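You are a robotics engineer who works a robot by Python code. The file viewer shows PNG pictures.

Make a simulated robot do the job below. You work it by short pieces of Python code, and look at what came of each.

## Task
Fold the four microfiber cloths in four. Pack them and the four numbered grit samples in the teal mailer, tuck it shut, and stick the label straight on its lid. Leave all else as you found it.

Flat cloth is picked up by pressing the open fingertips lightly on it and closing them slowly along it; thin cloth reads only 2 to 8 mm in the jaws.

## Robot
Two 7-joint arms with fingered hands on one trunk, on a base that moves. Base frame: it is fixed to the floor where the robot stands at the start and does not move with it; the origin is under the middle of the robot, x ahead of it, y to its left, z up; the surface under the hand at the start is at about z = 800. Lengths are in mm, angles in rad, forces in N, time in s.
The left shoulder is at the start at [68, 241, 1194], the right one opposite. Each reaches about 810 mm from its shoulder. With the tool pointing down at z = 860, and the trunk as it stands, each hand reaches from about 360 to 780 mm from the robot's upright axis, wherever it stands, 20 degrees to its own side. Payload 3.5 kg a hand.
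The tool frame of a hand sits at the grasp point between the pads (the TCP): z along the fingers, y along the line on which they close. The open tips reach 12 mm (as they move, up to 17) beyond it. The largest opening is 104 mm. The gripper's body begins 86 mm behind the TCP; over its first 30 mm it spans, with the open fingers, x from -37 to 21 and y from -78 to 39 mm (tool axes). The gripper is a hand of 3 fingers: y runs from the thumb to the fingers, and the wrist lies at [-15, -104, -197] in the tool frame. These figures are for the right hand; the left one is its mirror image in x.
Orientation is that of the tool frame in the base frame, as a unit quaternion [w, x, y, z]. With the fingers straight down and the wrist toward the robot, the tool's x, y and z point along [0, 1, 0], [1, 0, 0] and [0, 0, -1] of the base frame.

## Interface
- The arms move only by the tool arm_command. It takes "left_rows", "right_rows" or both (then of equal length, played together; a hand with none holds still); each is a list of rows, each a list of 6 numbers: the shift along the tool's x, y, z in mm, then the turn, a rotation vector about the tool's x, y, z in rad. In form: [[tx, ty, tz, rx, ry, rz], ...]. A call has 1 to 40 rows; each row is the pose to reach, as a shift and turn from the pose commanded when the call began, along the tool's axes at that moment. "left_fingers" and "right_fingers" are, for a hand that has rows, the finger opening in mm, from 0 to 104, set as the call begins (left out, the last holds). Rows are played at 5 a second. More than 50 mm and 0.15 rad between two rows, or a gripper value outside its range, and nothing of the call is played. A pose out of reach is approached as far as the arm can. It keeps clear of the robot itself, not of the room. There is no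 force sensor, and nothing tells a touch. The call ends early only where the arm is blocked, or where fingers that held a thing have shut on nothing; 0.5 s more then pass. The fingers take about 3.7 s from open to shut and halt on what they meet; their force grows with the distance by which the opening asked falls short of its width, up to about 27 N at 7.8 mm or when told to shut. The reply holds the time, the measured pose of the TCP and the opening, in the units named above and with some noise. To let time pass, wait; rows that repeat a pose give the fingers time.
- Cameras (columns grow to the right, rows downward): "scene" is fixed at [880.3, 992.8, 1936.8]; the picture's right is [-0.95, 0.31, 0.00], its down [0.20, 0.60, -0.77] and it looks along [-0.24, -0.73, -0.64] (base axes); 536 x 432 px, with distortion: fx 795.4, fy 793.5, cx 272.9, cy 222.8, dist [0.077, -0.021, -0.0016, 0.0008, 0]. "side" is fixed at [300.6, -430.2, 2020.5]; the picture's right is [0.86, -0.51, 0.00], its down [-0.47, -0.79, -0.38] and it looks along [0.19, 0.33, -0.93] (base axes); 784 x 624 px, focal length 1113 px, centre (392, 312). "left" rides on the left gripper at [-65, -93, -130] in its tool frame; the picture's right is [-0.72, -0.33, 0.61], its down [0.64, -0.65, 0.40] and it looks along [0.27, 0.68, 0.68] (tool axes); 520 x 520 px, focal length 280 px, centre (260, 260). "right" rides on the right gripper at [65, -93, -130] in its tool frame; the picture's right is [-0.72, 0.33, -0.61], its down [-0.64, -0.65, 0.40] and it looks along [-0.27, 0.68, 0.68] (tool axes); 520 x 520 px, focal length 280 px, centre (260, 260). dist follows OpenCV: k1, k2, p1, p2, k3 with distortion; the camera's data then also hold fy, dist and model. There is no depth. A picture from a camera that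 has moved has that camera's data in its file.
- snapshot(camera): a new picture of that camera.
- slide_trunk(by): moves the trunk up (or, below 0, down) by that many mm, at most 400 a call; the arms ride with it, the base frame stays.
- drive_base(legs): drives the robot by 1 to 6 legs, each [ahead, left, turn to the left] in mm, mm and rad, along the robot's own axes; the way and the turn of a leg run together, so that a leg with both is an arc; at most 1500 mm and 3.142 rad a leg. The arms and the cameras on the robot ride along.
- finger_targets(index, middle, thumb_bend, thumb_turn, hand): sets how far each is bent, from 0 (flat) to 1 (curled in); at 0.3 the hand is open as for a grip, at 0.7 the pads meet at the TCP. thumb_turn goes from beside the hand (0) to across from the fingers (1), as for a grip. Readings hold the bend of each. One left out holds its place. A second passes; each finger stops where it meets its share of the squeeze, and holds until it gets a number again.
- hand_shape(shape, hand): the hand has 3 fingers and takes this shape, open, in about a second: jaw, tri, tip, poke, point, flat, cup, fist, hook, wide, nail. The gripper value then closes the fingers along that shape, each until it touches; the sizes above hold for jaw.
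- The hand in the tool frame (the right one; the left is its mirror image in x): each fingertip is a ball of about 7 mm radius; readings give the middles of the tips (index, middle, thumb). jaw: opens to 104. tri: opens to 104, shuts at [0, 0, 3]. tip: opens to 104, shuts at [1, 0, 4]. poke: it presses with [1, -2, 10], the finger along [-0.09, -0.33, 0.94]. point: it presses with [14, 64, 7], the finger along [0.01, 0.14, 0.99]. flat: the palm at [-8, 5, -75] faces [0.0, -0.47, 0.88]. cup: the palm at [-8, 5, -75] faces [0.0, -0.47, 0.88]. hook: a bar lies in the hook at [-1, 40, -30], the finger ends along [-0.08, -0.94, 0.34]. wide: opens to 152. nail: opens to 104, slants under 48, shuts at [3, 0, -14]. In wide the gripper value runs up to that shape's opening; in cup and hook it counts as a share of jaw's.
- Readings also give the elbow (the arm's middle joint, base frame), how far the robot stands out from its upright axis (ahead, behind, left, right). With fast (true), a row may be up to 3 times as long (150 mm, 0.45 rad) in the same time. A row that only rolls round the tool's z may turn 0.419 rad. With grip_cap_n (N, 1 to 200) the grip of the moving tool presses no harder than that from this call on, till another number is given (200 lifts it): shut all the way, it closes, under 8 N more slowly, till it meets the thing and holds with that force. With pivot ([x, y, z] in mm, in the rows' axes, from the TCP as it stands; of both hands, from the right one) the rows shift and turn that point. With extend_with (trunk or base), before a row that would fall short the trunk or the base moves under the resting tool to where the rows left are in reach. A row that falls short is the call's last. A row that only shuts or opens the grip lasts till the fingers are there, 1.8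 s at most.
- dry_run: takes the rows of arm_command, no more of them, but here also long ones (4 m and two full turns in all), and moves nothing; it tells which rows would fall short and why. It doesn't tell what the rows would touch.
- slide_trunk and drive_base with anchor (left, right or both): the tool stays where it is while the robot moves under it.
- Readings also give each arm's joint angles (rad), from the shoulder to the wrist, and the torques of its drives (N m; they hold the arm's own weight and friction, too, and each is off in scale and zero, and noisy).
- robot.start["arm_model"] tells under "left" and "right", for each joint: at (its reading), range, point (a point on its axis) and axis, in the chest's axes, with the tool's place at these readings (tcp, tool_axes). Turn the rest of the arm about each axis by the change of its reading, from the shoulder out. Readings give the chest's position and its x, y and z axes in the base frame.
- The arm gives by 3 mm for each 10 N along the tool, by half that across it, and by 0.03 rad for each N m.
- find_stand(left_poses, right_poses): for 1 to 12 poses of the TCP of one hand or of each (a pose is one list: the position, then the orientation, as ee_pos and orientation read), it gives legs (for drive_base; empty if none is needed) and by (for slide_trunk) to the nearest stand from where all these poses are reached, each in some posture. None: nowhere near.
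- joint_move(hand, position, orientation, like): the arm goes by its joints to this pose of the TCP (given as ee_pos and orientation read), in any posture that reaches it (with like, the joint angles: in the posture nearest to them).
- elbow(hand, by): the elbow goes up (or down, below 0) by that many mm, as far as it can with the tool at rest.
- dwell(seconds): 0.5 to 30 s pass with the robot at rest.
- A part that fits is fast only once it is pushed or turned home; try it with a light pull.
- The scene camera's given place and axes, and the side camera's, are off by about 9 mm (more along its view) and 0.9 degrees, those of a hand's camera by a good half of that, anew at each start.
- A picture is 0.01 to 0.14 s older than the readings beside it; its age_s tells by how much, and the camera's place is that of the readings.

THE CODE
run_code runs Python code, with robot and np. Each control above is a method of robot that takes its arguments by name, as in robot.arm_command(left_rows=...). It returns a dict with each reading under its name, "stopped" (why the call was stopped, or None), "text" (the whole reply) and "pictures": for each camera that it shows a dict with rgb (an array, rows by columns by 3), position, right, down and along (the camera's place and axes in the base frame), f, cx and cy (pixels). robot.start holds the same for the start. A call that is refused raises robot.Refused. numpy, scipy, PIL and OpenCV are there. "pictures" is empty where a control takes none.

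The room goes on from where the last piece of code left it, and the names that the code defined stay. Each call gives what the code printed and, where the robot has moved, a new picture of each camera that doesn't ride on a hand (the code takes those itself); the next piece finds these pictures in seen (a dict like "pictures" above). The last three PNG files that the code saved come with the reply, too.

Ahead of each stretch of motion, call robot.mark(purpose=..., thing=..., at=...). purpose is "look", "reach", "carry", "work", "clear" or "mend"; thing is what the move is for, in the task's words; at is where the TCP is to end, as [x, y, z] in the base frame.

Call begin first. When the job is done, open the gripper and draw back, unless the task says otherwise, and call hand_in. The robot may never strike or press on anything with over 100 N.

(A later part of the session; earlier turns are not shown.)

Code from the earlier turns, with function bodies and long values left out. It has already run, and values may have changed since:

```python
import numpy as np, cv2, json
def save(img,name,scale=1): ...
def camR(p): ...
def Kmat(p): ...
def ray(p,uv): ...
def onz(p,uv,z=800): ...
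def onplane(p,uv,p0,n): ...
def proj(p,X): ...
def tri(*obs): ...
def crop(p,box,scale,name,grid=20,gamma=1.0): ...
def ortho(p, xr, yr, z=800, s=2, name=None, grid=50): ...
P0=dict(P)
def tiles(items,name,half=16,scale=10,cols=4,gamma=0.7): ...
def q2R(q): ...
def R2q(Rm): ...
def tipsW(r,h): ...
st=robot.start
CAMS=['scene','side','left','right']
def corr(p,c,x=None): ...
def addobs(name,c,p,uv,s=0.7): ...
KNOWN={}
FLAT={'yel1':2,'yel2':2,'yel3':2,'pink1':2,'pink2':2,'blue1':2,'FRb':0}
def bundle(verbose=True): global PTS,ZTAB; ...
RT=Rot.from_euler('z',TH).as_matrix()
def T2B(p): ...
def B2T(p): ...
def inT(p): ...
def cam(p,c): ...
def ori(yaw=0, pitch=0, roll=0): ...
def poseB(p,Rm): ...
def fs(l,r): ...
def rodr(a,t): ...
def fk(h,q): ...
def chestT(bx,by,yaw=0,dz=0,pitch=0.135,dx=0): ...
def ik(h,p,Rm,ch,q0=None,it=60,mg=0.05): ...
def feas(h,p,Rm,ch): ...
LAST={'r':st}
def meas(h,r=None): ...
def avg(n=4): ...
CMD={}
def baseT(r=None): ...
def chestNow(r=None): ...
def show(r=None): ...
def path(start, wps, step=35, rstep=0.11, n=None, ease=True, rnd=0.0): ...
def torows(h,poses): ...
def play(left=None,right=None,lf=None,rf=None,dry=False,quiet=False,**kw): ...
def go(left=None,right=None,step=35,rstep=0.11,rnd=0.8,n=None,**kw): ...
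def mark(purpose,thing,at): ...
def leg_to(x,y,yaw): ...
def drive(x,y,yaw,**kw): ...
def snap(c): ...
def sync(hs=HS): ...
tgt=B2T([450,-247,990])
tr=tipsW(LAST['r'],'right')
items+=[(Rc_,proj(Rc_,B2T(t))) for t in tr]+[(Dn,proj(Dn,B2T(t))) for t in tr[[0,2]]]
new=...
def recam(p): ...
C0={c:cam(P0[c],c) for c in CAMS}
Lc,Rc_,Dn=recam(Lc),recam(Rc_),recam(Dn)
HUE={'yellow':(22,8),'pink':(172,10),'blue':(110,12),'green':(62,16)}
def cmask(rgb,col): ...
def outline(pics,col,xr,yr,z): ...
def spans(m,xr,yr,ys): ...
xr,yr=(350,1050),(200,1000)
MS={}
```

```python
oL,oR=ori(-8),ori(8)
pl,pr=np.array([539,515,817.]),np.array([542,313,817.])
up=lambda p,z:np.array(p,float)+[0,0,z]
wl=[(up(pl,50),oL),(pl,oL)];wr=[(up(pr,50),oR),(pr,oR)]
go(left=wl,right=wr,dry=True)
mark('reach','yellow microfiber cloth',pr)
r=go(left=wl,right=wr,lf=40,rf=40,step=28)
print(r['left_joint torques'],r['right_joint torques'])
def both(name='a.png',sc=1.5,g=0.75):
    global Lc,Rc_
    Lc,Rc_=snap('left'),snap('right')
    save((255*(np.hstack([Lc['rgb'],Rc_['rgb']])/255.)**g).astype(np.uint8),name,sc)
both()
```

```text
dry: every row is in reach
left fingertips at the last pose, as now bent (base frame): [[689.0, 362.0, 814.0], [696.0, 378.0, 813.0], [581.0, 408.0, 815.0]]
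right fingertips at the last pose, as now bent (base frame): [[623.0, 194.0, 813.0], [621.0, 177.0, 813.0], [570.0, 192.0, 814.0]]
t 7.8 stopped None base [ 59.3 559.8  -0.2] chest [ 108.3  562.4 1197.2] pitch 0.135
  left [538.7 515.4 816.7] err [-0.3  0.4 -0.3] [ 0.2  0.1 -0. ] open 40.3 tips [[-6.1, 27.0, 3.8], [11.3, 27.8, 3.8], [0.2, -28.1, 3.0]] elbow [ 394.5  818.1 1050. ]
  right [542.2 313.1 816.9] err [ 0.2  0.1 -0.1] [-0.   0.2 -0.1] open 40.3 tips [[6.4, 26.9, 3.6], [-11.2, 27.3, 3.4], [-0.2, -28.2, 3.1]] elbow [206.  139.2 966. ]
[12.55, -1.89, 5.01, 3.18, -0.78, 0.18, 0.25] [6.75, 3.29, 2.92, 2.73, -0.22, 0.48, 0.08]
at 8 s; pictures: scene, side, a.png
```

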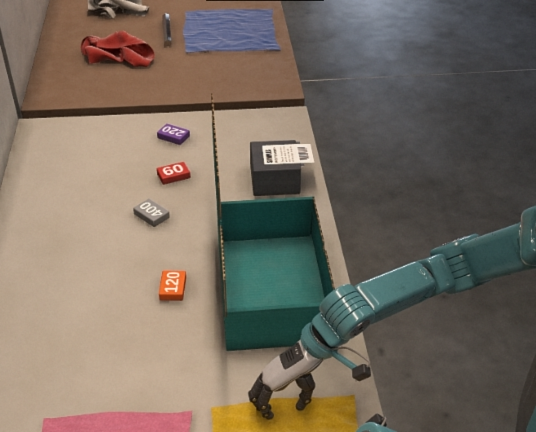

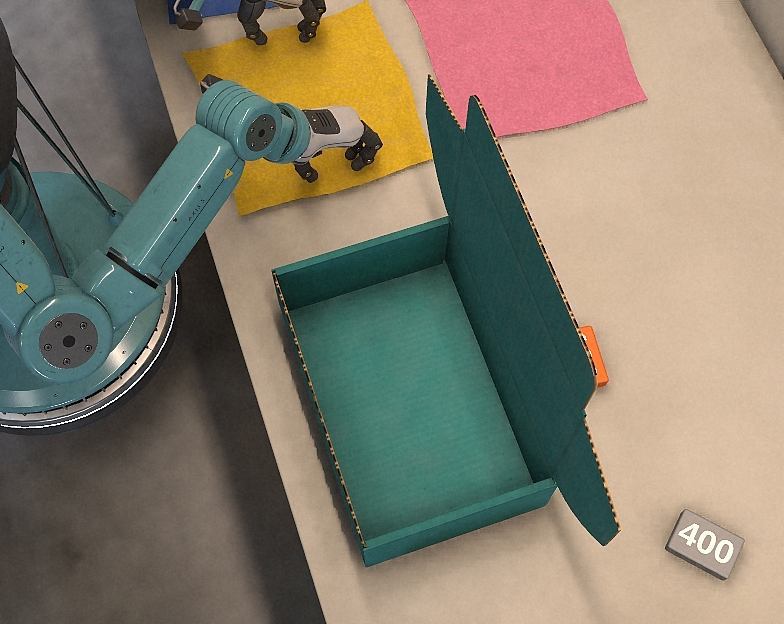

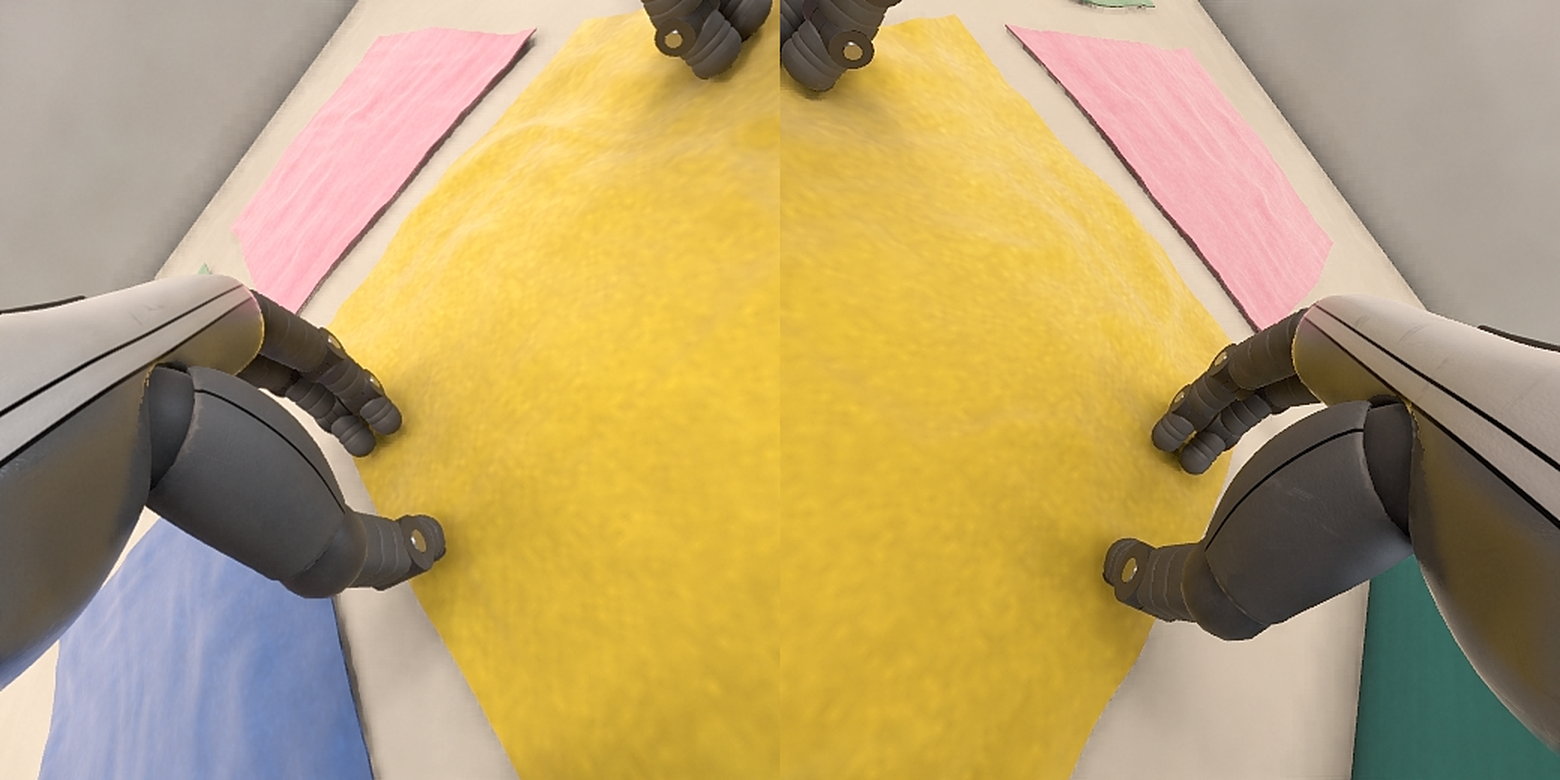

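```python
pl[2]=pr[2]=813.5
r=play(left=[(up(pl,1.5),oL),(pl,oL)],right=[(up(pr,1.5),oR),(pr,oR)])
print(r['left_joint torques'],r['right_joint torques'])
```

```text
t 8.5 stopped None base [ 59.3 559.8  -0.2] chest [ 108.2  562.2 1197.2] pitch 0.135
  left [539.1 514.7 813.7] err [ 0.1 -0.3  0.2] [ 0.2  0.  -0. ] open 40.3 tips [[-6.1, 27.0, 3.8], [11.3, 27.8, 3.8], [0.2, -28.1, 3.0]] elbow [ 393.5  817.8 1048. ]
  right [542.  312.9 813.4] err [ 0.  -0.1 -0.1] [-0.   0.2 -0.1] open 40.3 tips [[6.4, 26.9, 3.6], [-11.2, 27.3, 3.4], [-0.2, -28.2, 3.1]] elbow [205.8 140.2 965. ]
[12.1, -2.74, 4.87, 3.26, -0.63, 0.04, 0.26] [6.97, 3.05, 3.01, 2.79, -0.23, 0.44, 0.07]
at 9 s; pictures: scene, side
```

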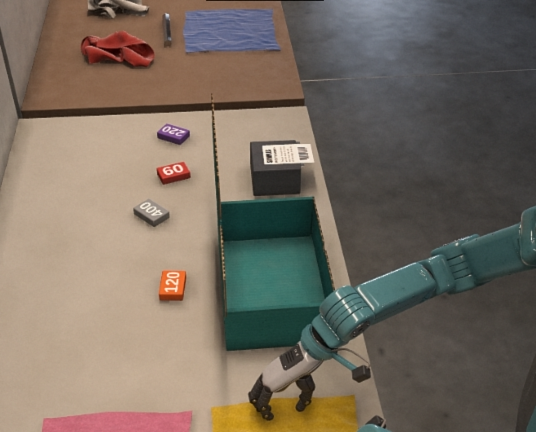

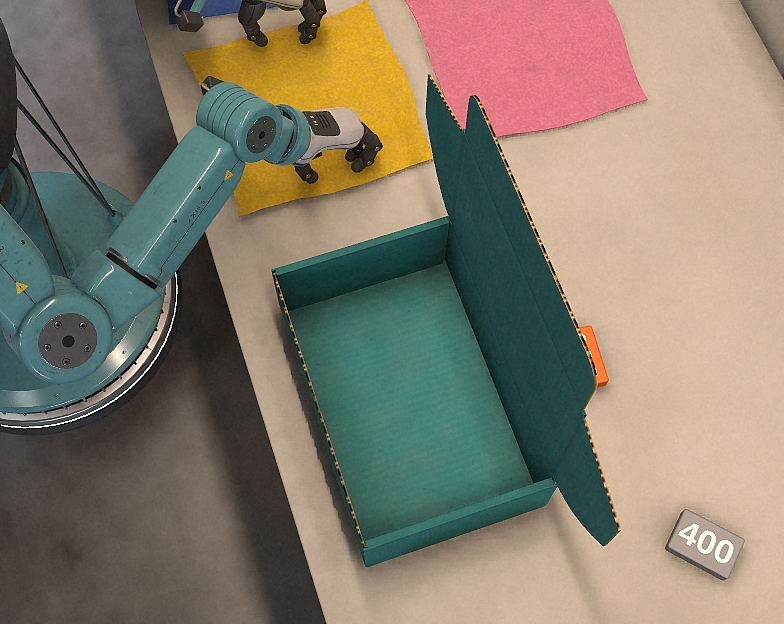

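```python
pl[2]=pr[2]=810.5
r=play(left=[(up(pl,1.5),oL),(pl,oL)],right=[(up(pr,1.5),oR),(pr,oR)])
print(r['left_joint torques'],r['right_joint torques'])
both()
```

```text
t 9.4 stopped None base [ 59.3 559.8  -0.2] chest [ 107.9  562.5 1197.3] pitch 0.135
  left [539.1 514.6 812.6] err [ 0.1 -0.4  2.1] [ 0.1 -0.2 -0. ] open 41.3 tips [[-6.1, 27.0, 3.8], [11.5, 27.7, 3.0], [0.2, -28.1, 3.0]] elbow [ 393.5  817.8 1047. ]
  right [542.2 313.  811.9] err [0.2 0.  1.4] [ 0.   0.  -0.1] open 40.6 tips [[6.4, 26.9, 3.6], [-11.2, 27.3, 3.4], [-0.2, -28.2, 3.1]] elbow [204.8 139.9 965. ]
[10.15, -1.67, 3.64, 3.31, -0.11, -0.01, 0.23] [5.63, 3.49, 2.51, 2.48, -0.01, 0.22, 0.11]
at 9 s; pictures: scene, side, a.png
```

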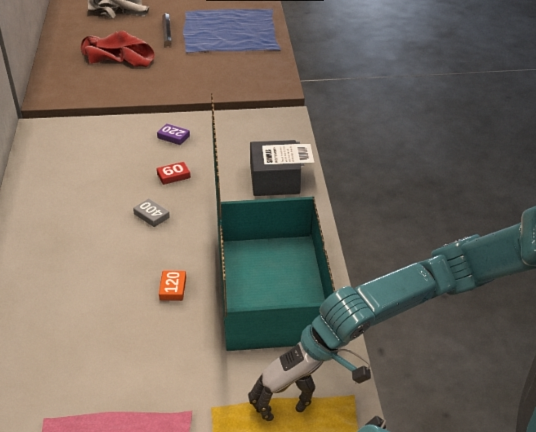

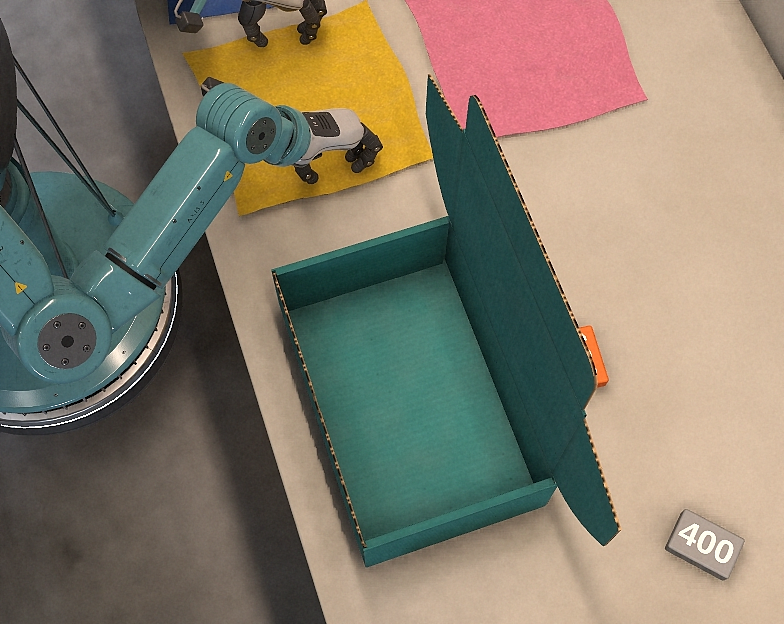

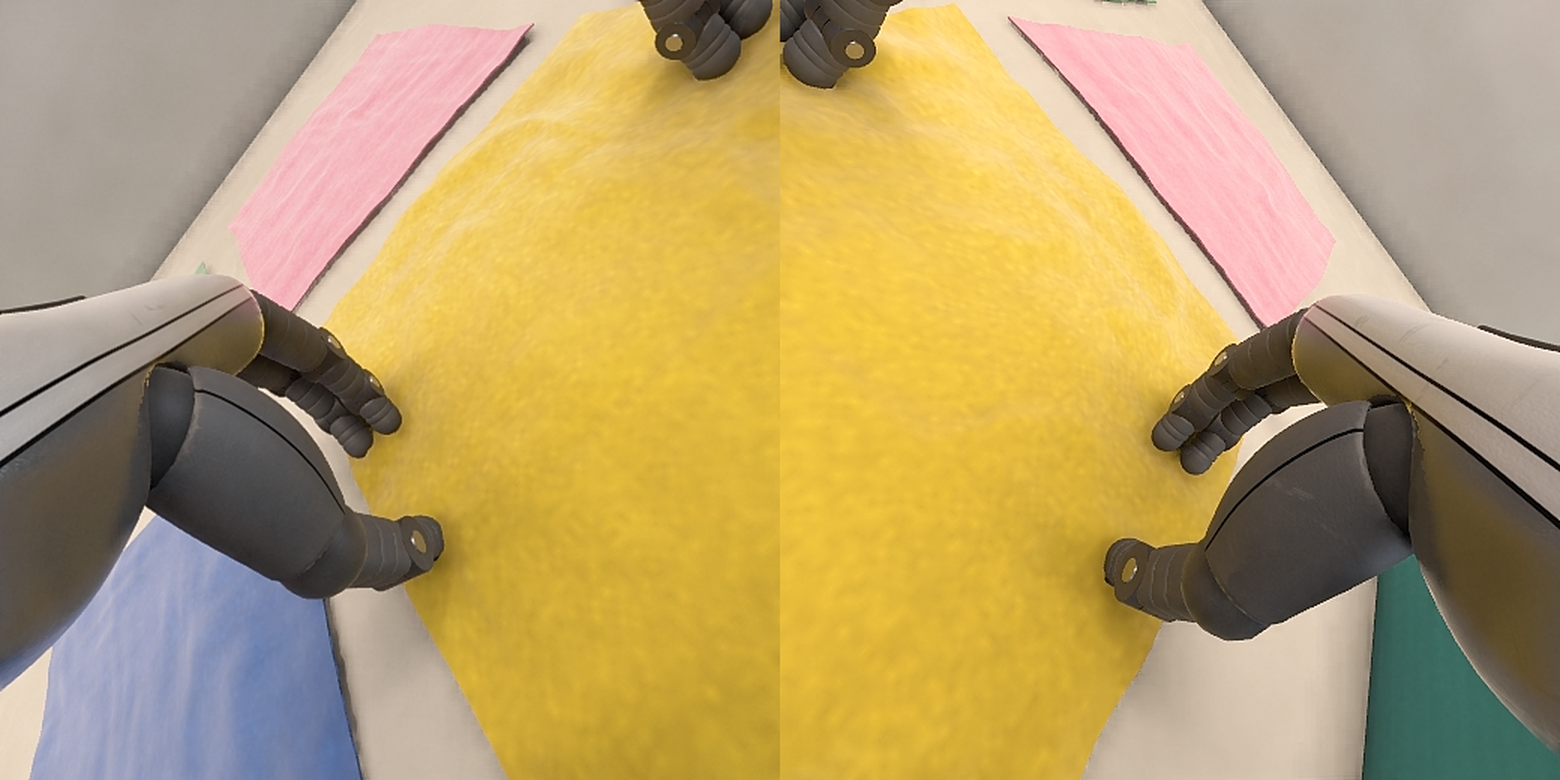

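```python
mark('work','yellow microfiber cloth',pr)
r=play(left=[(pl,oL)],right=[(pr,oR)],lf=0,rf=0)
print(r['left_joint torques'],r['right_joint torques'])
both()
```

```text
t 12.3 stopped None base [ 59.3 559.8  -0.2] chest [ 107.2  562.6 1197.3] pitch 0.134
  left [538.1 513.3 815.3] err [-0.9 -1.7  4.8] [-0.2 -0.1 -0. ] open 0.0 tips [[-7.0, 2.6, 4.2], [7.9, 0.9, 2.6], [-0.5, -10.6, 3.8]] elbow [ 393.7  816.9 1048. ]
  right [541.2 314.6 812.2] err [-0.8  1.6  1.7] [ 0.1  0.1 -0.1] open 0.0 tips [[6.2, 0.6, 2.9], [-11.7, 0.6, 3.1], [-1.3, -8.9, 3.6]] elbow [205.6 141.1 965. ]
[9.21, 0.2, 2.39, 1.3, -0.05, -0.41, 0.1] [5.65, 3.8, 2.6, 1.57, -0.41, -0.02, -0.01]
at 12 s; pictures: scene, side, a.png
```

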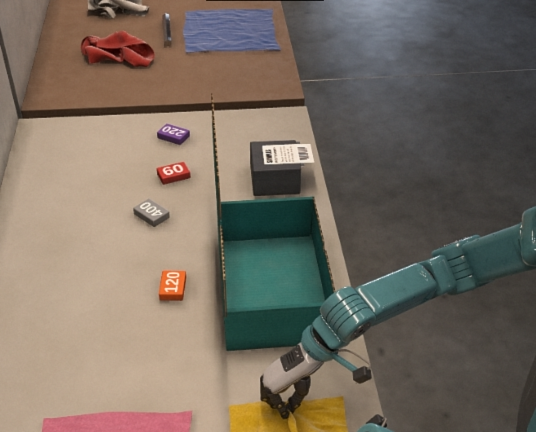

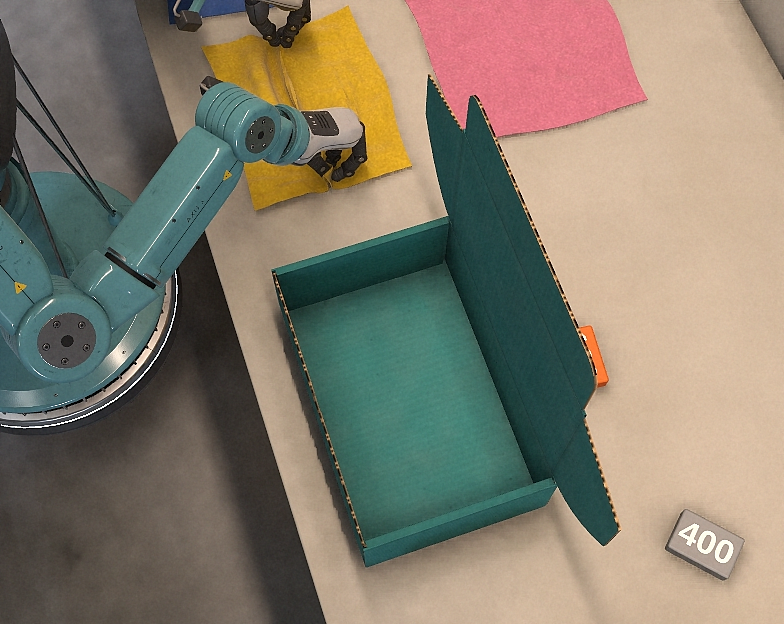

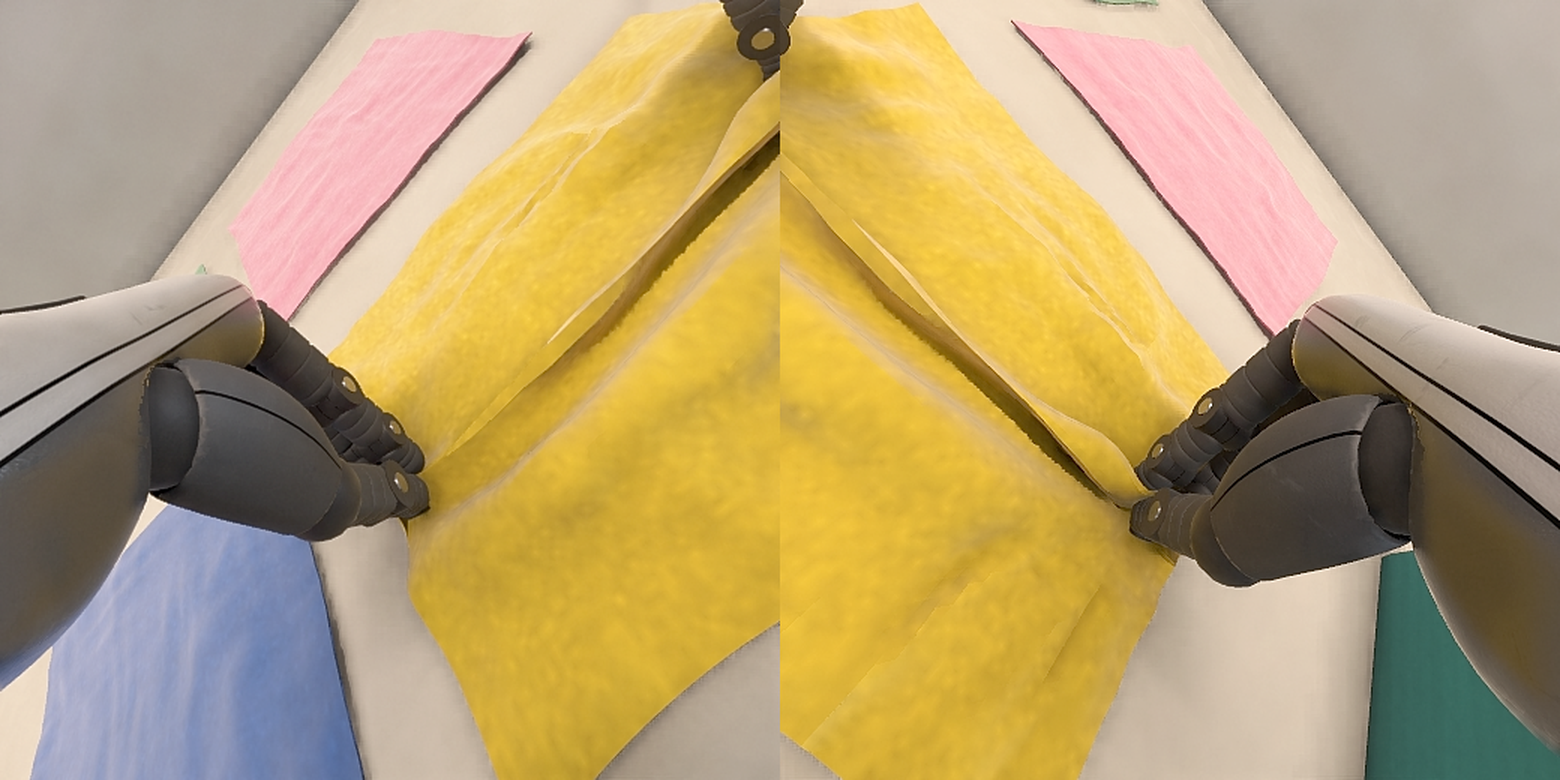

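```python
pl2,pr2=np.array([539,512,950.]),np.array([541,316,950.])
r=go(left=[((539,512.5,830),oL),(pl2,oL)],right=[((542,315.5,830),oR),(pr2,oR)],step=20)
both()
```

```text
t 14.7 stopped None base [ 59.3 559.8  -0.2] chest [ 108.1  562.3 1197.7] pitch 0.135
  left [538.7 512.3 950.2] err [-0.3  0.3  0.2] [ 0.2  0.  -0. ] open 0.0 tips [[-7.0, 2.6, 4.2], [8.2, 0.0, 2.1], [-0.4, -9.4, 5.0]] elbow [ 420.   818.5 1112. ]
  right [540.9 316.2 949.9] err [-0.1  0.2 -0.1] [-0.   0.2 -0.1] open 0.0 tips [[5.7, -0.3, 2.7], [-13.3, -0.1, 2.3], [-1.3, -8.9, 3.6]] elbow [ 260.1  130.5 1001. ]
at 16 s; pictures: scene, side, a.png
```

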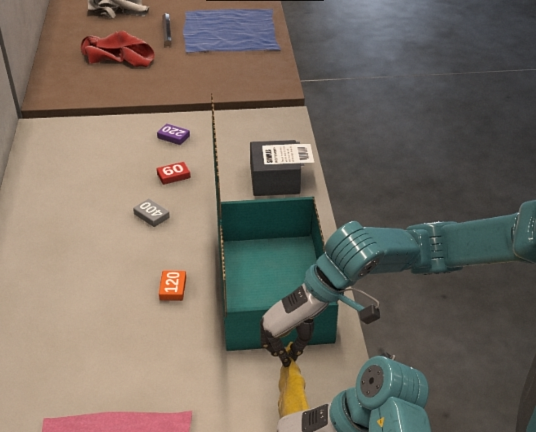

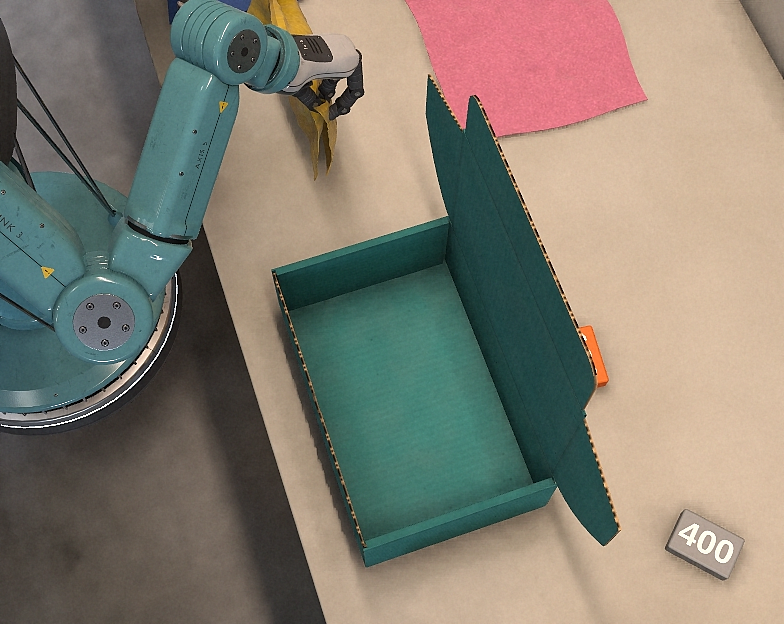

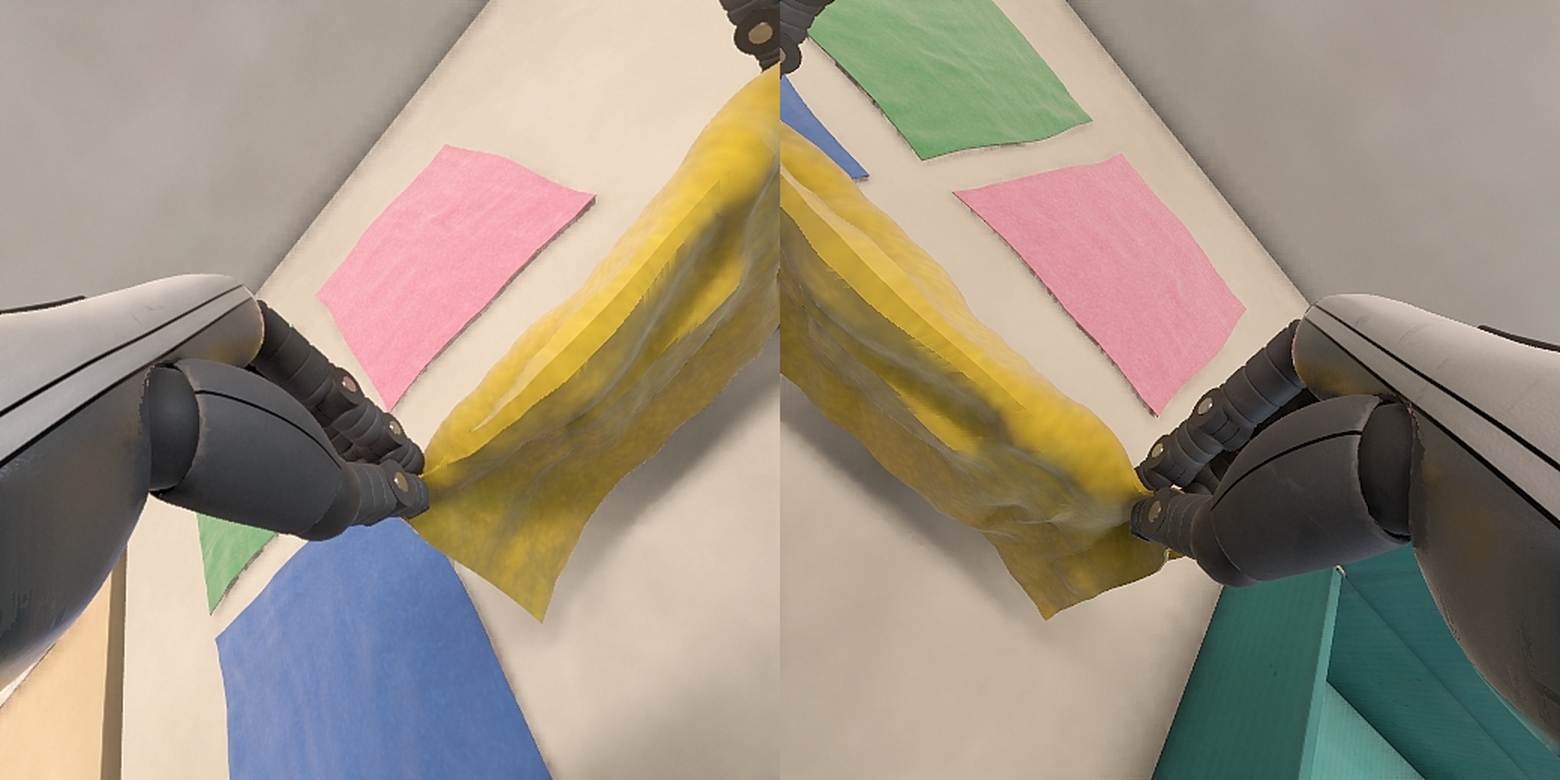

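```python
Dn=snap('side')
print(tri((Rc_,(177,413)),(Dn,(315,180))))
print(onplane(Dn,(328,176),(0,290,0),(0,1,0)),onplane(Dn,(315,180),(0,290,0),(0,1,0)),onplane(Lc,(362,415),(0,537,0),(0,1,0)))
crop(Dn,(220,0,400,200),5,'a.png',gamma=0.7);
```

```text
(array([513.3, 287.7, 838.2]), [0.9, 0.9])
[530.8 290.  834.9] [514.6 290.  834.4] [497.7 537.  815.6]
at 16 s; pictures: a.png
```

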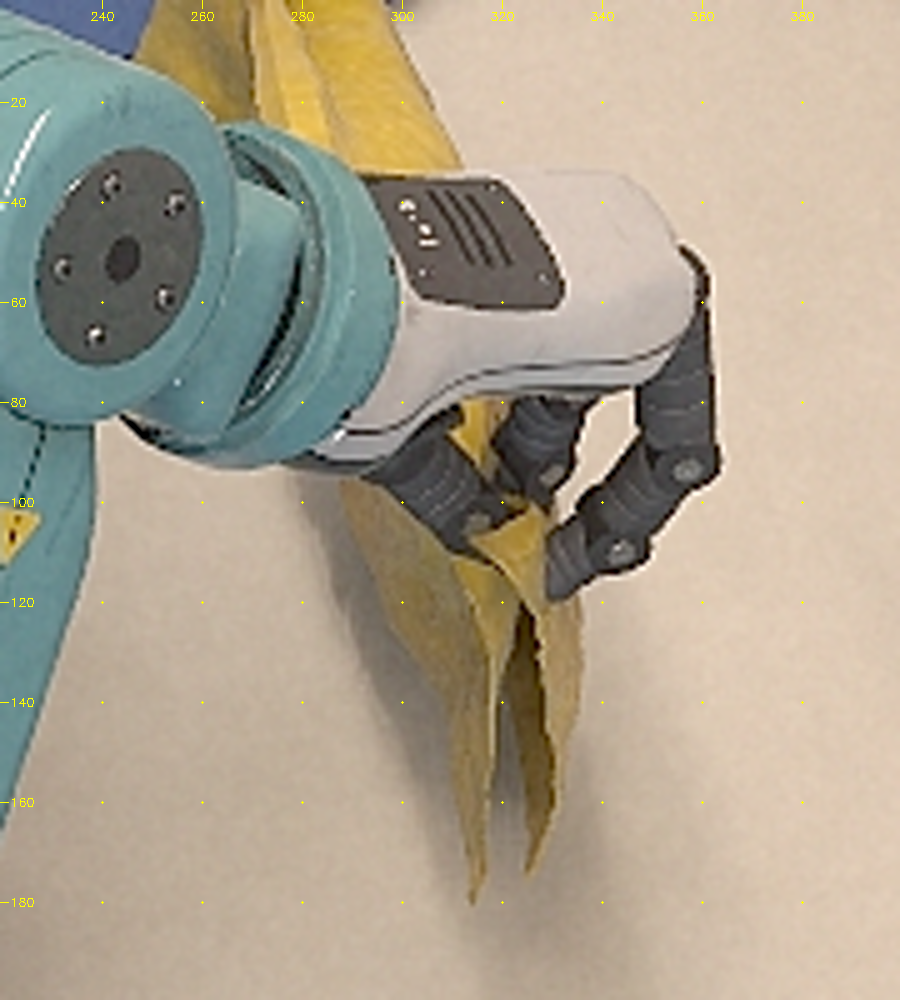

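```python
def lay(p0,d,yaw,pitch_end,zc,zend,travel=122,lead=8):
    # p0: xy at which the hanging edge is about to touch; d: unit direction of the draw
    p0=np.array(p0,float);d=np.array(d,float);w=[((*p0,zc+lead),ori(yaw))]
    for f,g in [(0.12,0.15),(0.33,0.36),(0.58,0.62),(0.82,0.85),(1,1)]:
        w.append(((*(p0+d*travel*f),zc+lead+(zend-zc-lead)*g),ori(yaw,pitch_end*f)))
    return w
wl=lay((534,512),(1,0),-8,-12,917,821,125);wr=lay((534,316),(1,0),8,-12,917,821,125)
r=go(left=wl,right=wr,step=16,dry=True)
if 'every row' in r['text']:
    mark('work','yellow microfiber cloth',wr[-1][0])
    go(left=wl,right=wr,step=16)
    both()
```

```text
dry: every row is in reach
left fingertips at the last pose, as now bent (base frame): [[752.0, 352.0, 816.0], [755.0, 367.0, 819.0], [744.0, 362.0, 819.0]]
right fingertips at the last pose, as now bent (base frame): [[711.0, 174.0, 818.0], [710.0, 155.0, 818.0], [702.0, 167.0, 820.0]]
t 19.4 stopped None base [ 59.3 559.8  -0.2] chest [ 108.2  562.3 1197.3] pitch 0.135
  left [659.3 512.2 820.7] err [ 0.3  0.2 -0.3] [-0.2 -0.2  0.1] open 0.0 tips [[-7.0, 2.6, 4.2], [8.2, 0.0, 2.1], [-0.4, -9.4, 5.0]] elbow [ 403.2  726.8 1088. ]
  right [659.6 316.9 820.9] err [ 0.6  0.9 -0.1] [-0.2 -0.3  0.1] open 0.0 tips [[6.3, 1.1, 3.6], [-13.3, -0.1, 2.3], [-1.3, -8.9, 3.6]] elbow [ 334.6  211.3 1004. ]
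at 19 s; pictures: scene, side, a.png
```

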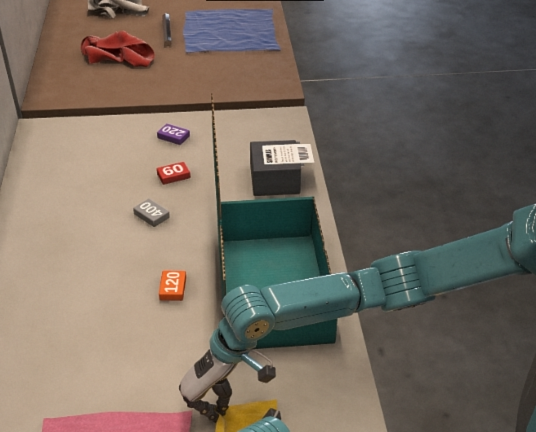

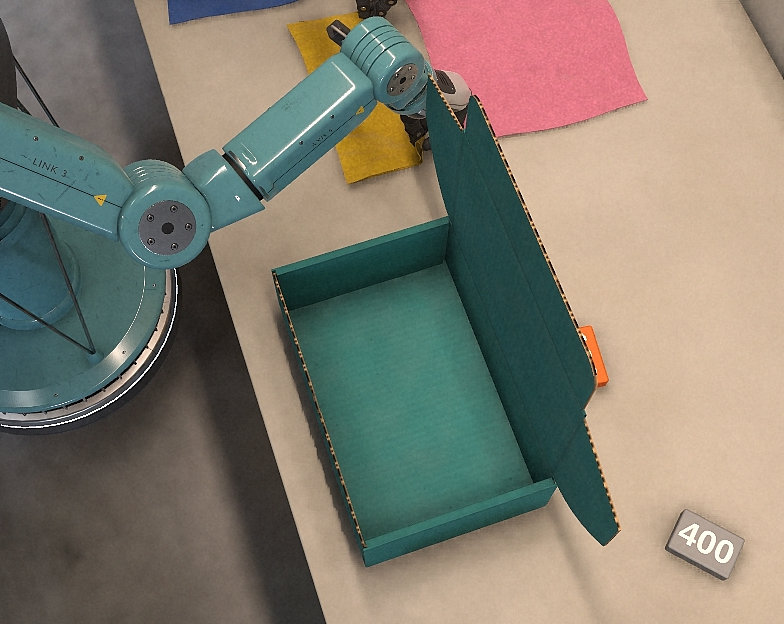

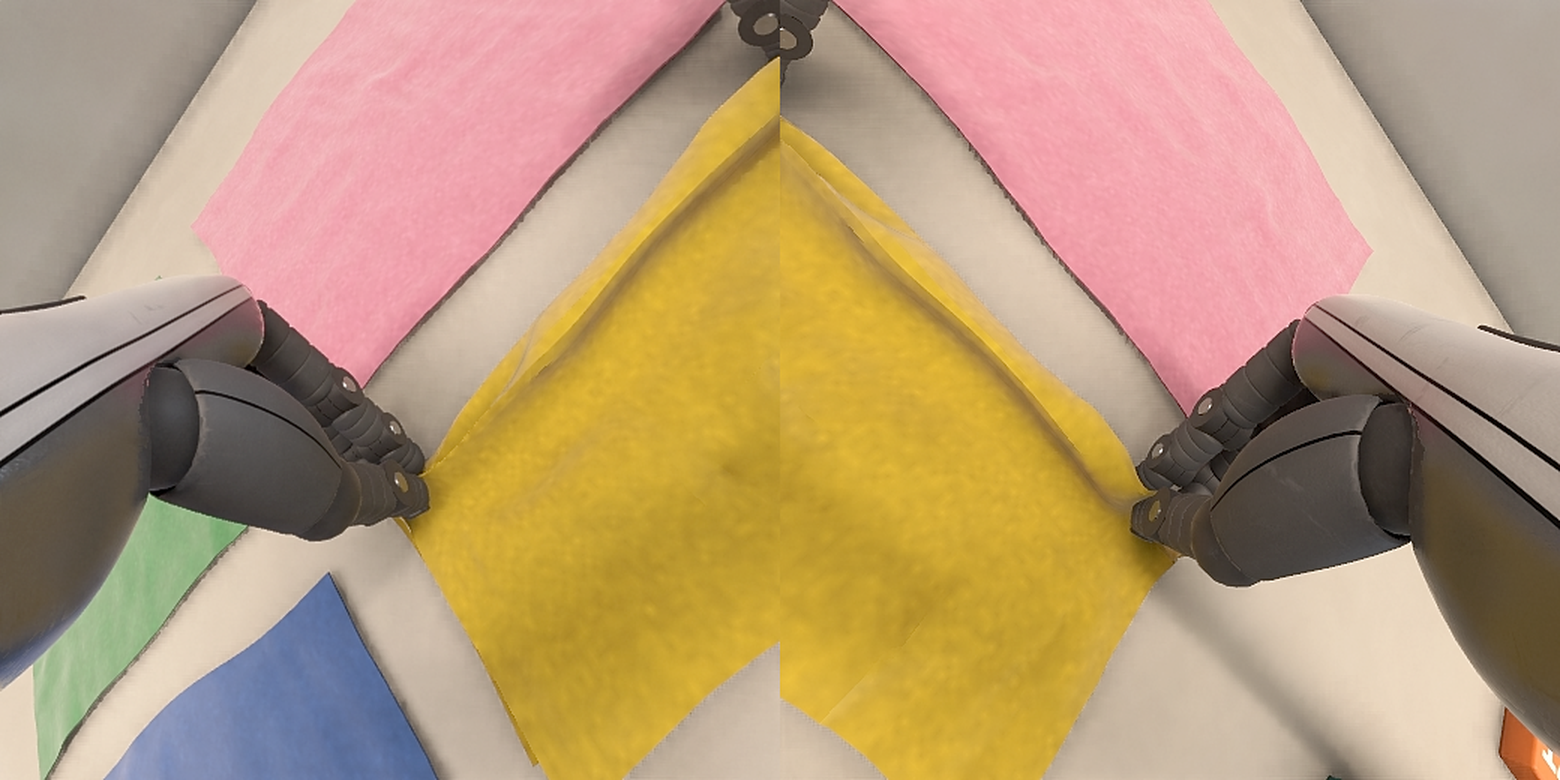

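```python
# obstacle cloud and a rough arm model for clearances
def rectpts(o,u,v,step=12):
    o,u,v=map(lambda a:np.array(a,float),(o,u,v));nu=int(np.linalg.norm(u)/step)+2;nv=int(np.linalg.norm(v)/step)+2
    return (o+np.linspace(0,1,nu)[:,None,None]*u+np.linspace(0,1,nv)[None,:,None]*v).reshape(-1,3)
lidpts=np.vstack([rectpts((633,-157,801),(0,319,0),(0,0,372)),rectpts((633,-239,975),(0,482,0),(0,0,95)),rectpts((633,-205,930),(0,414,0),(0,0,160))])
wallpts=np.vstack([rectpts((430,-157,801),(0,319,0),(0,0,104))]+[rectpts((430,y,801),(203,0,0),(0,0,104)) for y in(-157,-147,152,162)])
disp=np.vstack([rectpts((400,-400,890),(150,0,0),(0,100,0))])
OBST={'lid':lidpts,'walls':wallpts,'disp':disp}
def segd(Pn,a,b):
    ab=b-a;t=np.clip((Pn-a)@ab/(ab@ab+1e-9),0,1);return np.linalg.norm(Pn-a-t[:,None]*ab,axis=1).min()
def caps(h,p,Rm,pts,op=40):
    s=1 if h=='right' else -1;W=lambda v:np.array(p)+Rm@np.array([s*v[0],v[1],v[2]],float)
    c=[('thumb',W((0,-op/2-7,3)),W((0,-op/2-22,-30)),9),('thumb2',W((0,-op/2-22,-30)),W((0,-45,-85)),15),
       ('fing',W((-2,op/2+7,3)),W((-2,op/2+25,-30)),15),('fing2',W((-2,op/2+25,-30)),W((-2,22,-90)),16),
       ('palm',W((-8,10,-98)),W((-12,-55,-140)),31),('wrist',W((-15,-65,-158)),W((-15,-104,-197)),52),
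       ('cam',W((65,-93,-130)),W((65,-100,-140)),24)]
    if pts is not None: c+=[('fore',pts[5],pts[3],43),('elbow',pts[3],pts[3],62),('upper',pts[3],pts[1],52)]
    return c
def clear(h,poses,ch=None,q=None,op=40,obst=None,pr=True):
    ch=ch or chestNow();q=np.array(LAST['r'][h+'_joint angles'] if q is None else q);best={};emax=0
    for i,(p,Rm) in enumerate(poses):
        q,e,pts=ik(h,p,Rm,ch,q);emax=max(emax,e)
        for on,Pn in (obst or OBST).items():
            for n,a,b,rad in caps(h,p,Rm,pts,op):
                d=segd(Pn,a,b)-rad
                if on not in best or d<best[on][0]: best[on]=(round(float(d)),n,i)
    if pr: print(h,'clear',best,'ikerr %.1f'%emax)
    return best,emax,q,pts
clear('right',[CMD['right']])
pR,pL=CMD['right'],CMD['left']
wr=[(pR[0]+[-3,3,35],pR[1]),((610,380,885),ori(45)),((598,413,870),ori(90))]
wl=[(pL[0]+[-3,0,35],pL[1]),((610,640,900),ori(-8)),((545,805,900),ori(-8))]
n=max(len(path(CMD['right'],wr)),len(path(CMD['left'],wl)))
PR=[pR]*4+path(pR,wr,n=n,rnd=0.8);PL=[pL]*4+path(pL,wl,n=n,rnd=0.8)
clear('right',PR);r=play(PL,PR,dry=True)
if 'every row' in r['text']:
    mark('clear','yellow microfiber cloth',PR[-1][0])
    play(PL,PR,lf=40,rf=40)
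    both();Dn=snap('side')
    a=ortho(Dn,(400,750),(230,600),z=805,s=2);b=ortho(Rc_,(400,750),(230,600),z=805,s=2);save(np.hstack([a,b]),'b.png')
```

```text
right clear {'lid': (2, 'wrist', 0), 'walls': (84, 'elbow', 0), 'disp': (466, 'elbow', 0)} ikerr 0.0
right clear {'lid': (2, 'wrist', 3), 'walls': (84, 'elbow', 3), 'disp': (436, 'elbow', 11)} ikerr 0.1
dry: every row is in reach
left fingertips at the last pose, as now bent (base frame): [[704.0, 662.0, 896.0], [707.0, 677.0, 898.0], [695.0, 672.0, 896.0]]
right fingertips at the last pose, as now bent (base frame): [[667.0, 278.0, 867.0], [685.0, 273.0, 867.0], [672.0, 267.0, 867.0]]
t 24.7 stopped None base [ 59.3 559.8  -0.2] chest [ 108.2  562.3 1197.6] pitch 0.135
  left [544.4 805.2 899.9] err [-0.6  0.2 -0.1] [ 0.2  0.1 -0. ] open 40.6 tips [[-5.5, 27.5, 3.8], [10.6, 27.0, 3.9], [-0.2, -28.6, 3.6]] elbow [ 280.6 1058.3 1134. ]
  right [598.  413.4 870.6] err [0.  0.4 0.6] [ 0.1 -0.2  0.2] open 39.8 tips [[6.1, 26.9, 4.0], [-11.0, 27.1, 3.8], [0.6, -27.8, 3.2]] elbow [ 352.6  213.2 1025. ]
at 25 s; pictures: scene, side, a.png, b.png
```

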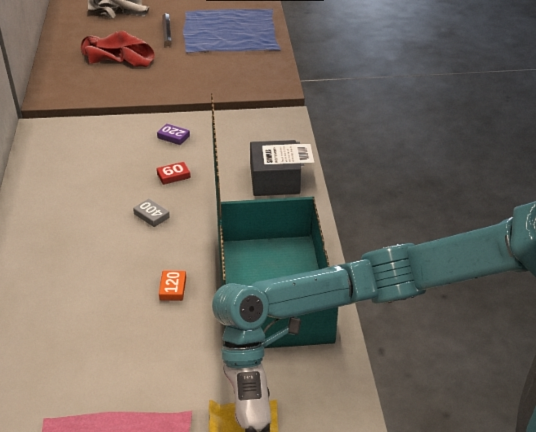

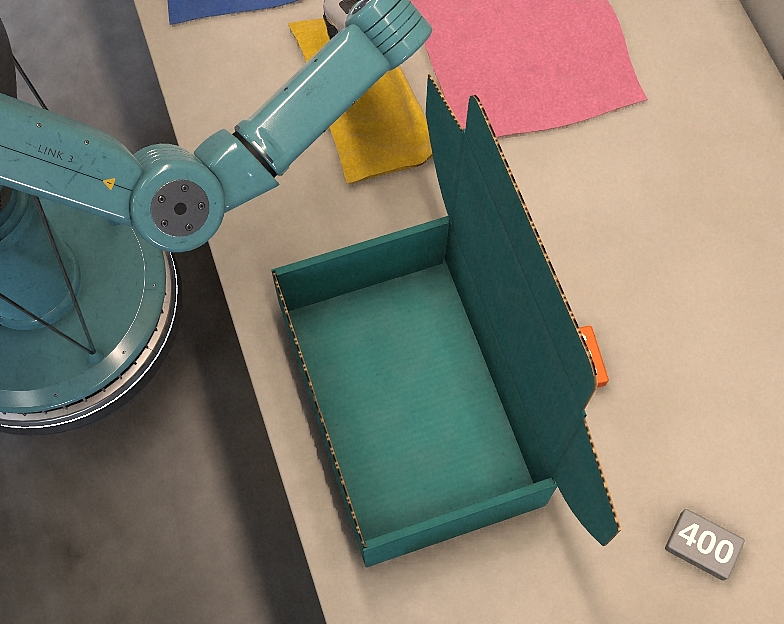

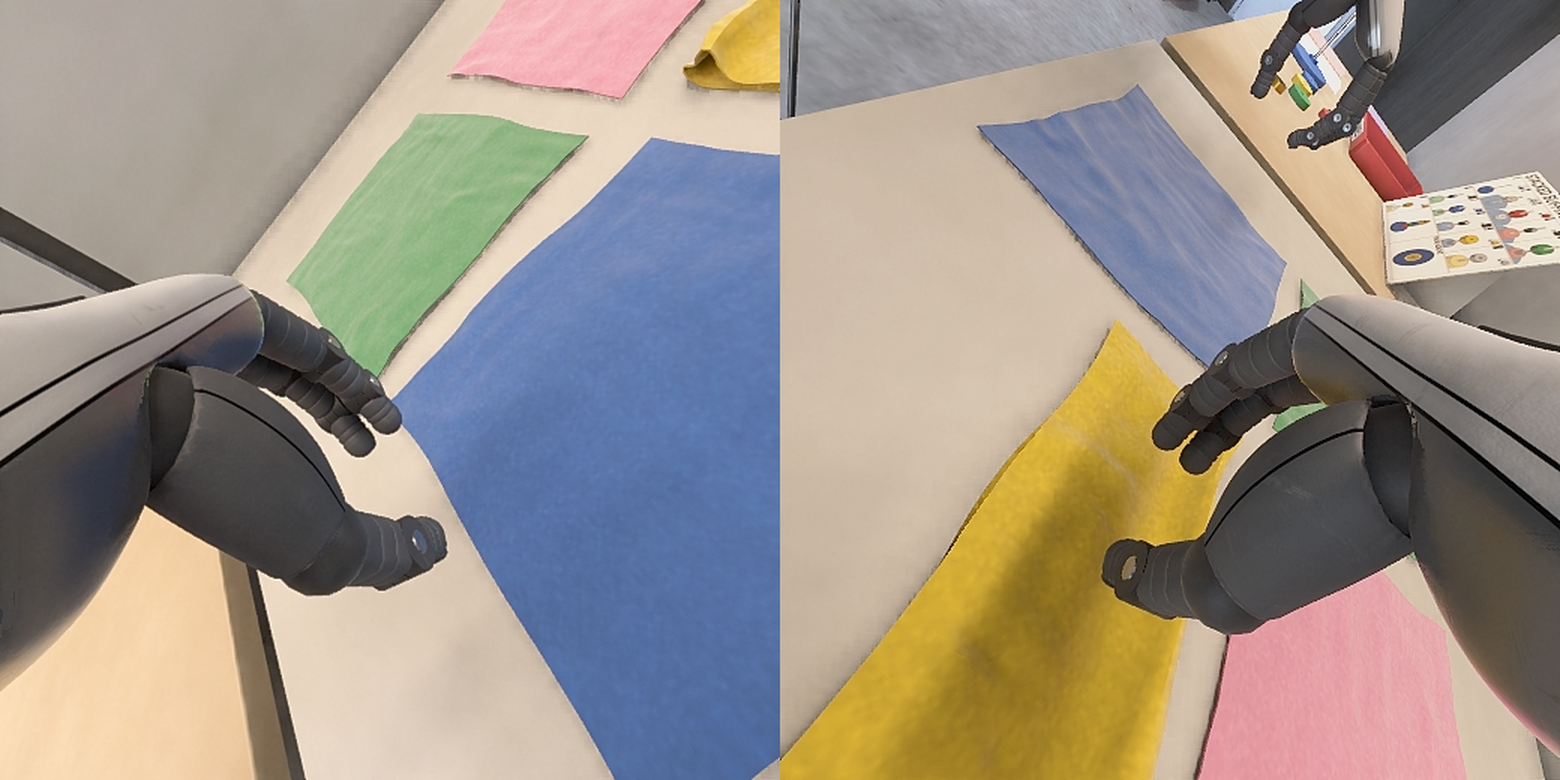

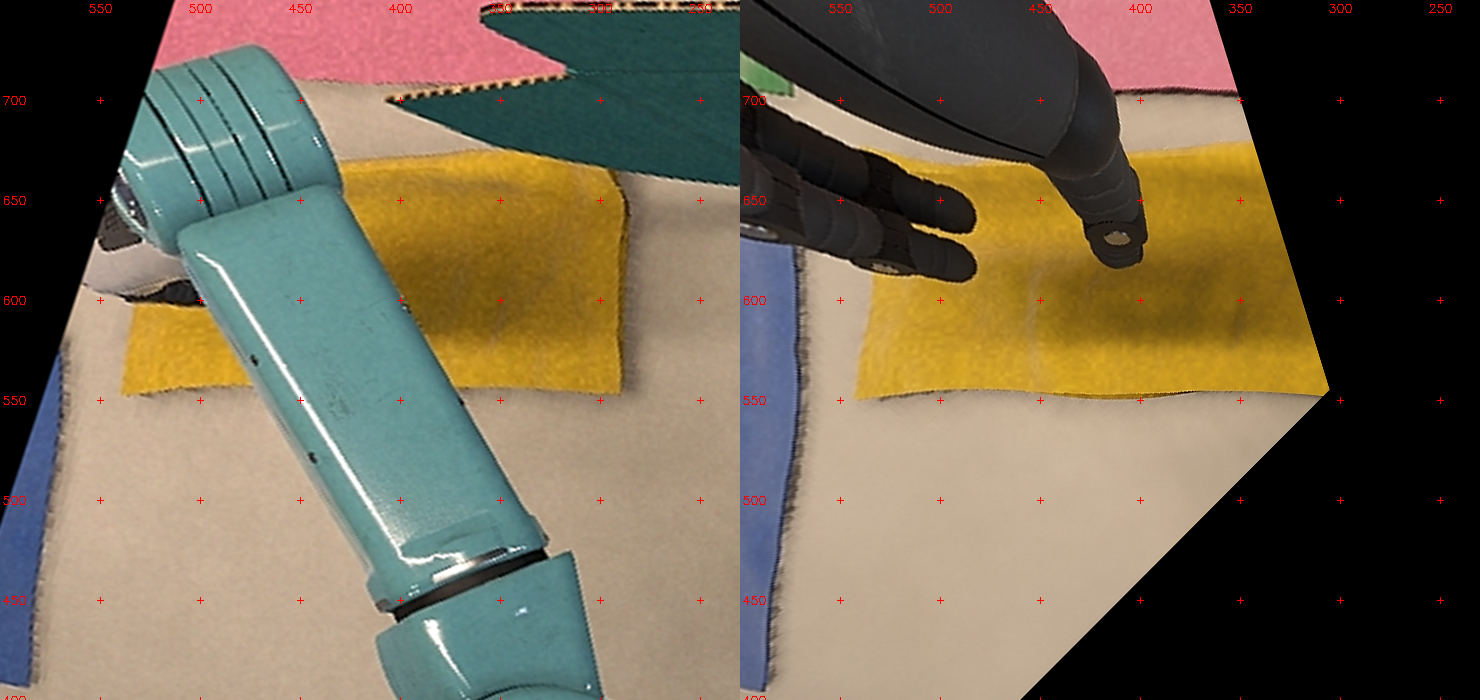

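```python
o90=ori(90);p=np.array([606,413.5,811.5])
w=[(up(p,12),o90),(up(p,3),o90),(p,o90)]
PR=path(CMD['right'],w[:1],step=20)+w[1:]
clear('right',PR);r=play(right=PR,dry=True)
if 'every row' in r['text']:
    mark('reach','yellow microfiber cloth',p)
    play(right=PR)
    mark('work','yellow microfiber cloth',p)
    play(right=[(p,o90)],rf=0)
    both()
```

```text
right clear {'lid': (16, 'wrist', 5), 'walls': (88, 'elbow', 1), 'disp': (473, 'elbow', 0)} ikerr 0.2
dry: every row is in reach
right fingertips at the last pose, as now bent (base frame): [[680.0, 302.0, 808.0], [697.0, 299.0, 808.0], [674.0, 247.0, 809.0]]
t 26.2 stopped None base [ 59.3 559.8  -0.2] chest [ 107.7  562.3 1197.7] pitch 0.134
  left [544.5 804.8 900.6] err [-0.5 -0.2  0.6] [ 0.2  0.1 -0. ] open 40.6 tips [[-5.5, 27.5, 3.8], [10.6, 27.0, 3.9], [-0.2, -28.6, 3.6]] elbow [ 280.6 1058.3 1134. ]
  right [605.7 413.8 813. ] err [-0.3  0.3  1.5] [ 0.2 -0.3 -0.1] open 39.8 tips [[6.1, 26.9, 4.0], [-11.0, 27.1, 3.8], [0.6, -27.8, 3.2]] elbow [ 351.9  230.4 1013. ]
t 28.6 stopped None base [ 59.3 559.8  -0.2] chest [ 107.8  562.4 1197.6] pitch 0.134
  left [544.5 804.8 900.4] err [-0.5 -0.2  0.4] [ 0.2  0.1 -0. ] open 40.6 tips [[-5.5, 27.5, 3.8], [10.6, 27.0, 3.9], [-0.2, -28.6, 3.6]] elbow [ 280.6 1058.3 1134. ]
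  right [606.1 414.  813.9] err [0.1 0.5 2.4] [ 0.2 -0.4 -0.1] open 0.0 tips [[5.8, 3.2, 3.2], [-10.1, 4.1, 5.5], [-0.3, -11.4, 4.1]] elbow [ 351.9  230.4 1013. ]
at 29 s; pictures: scene, side, a.png
```

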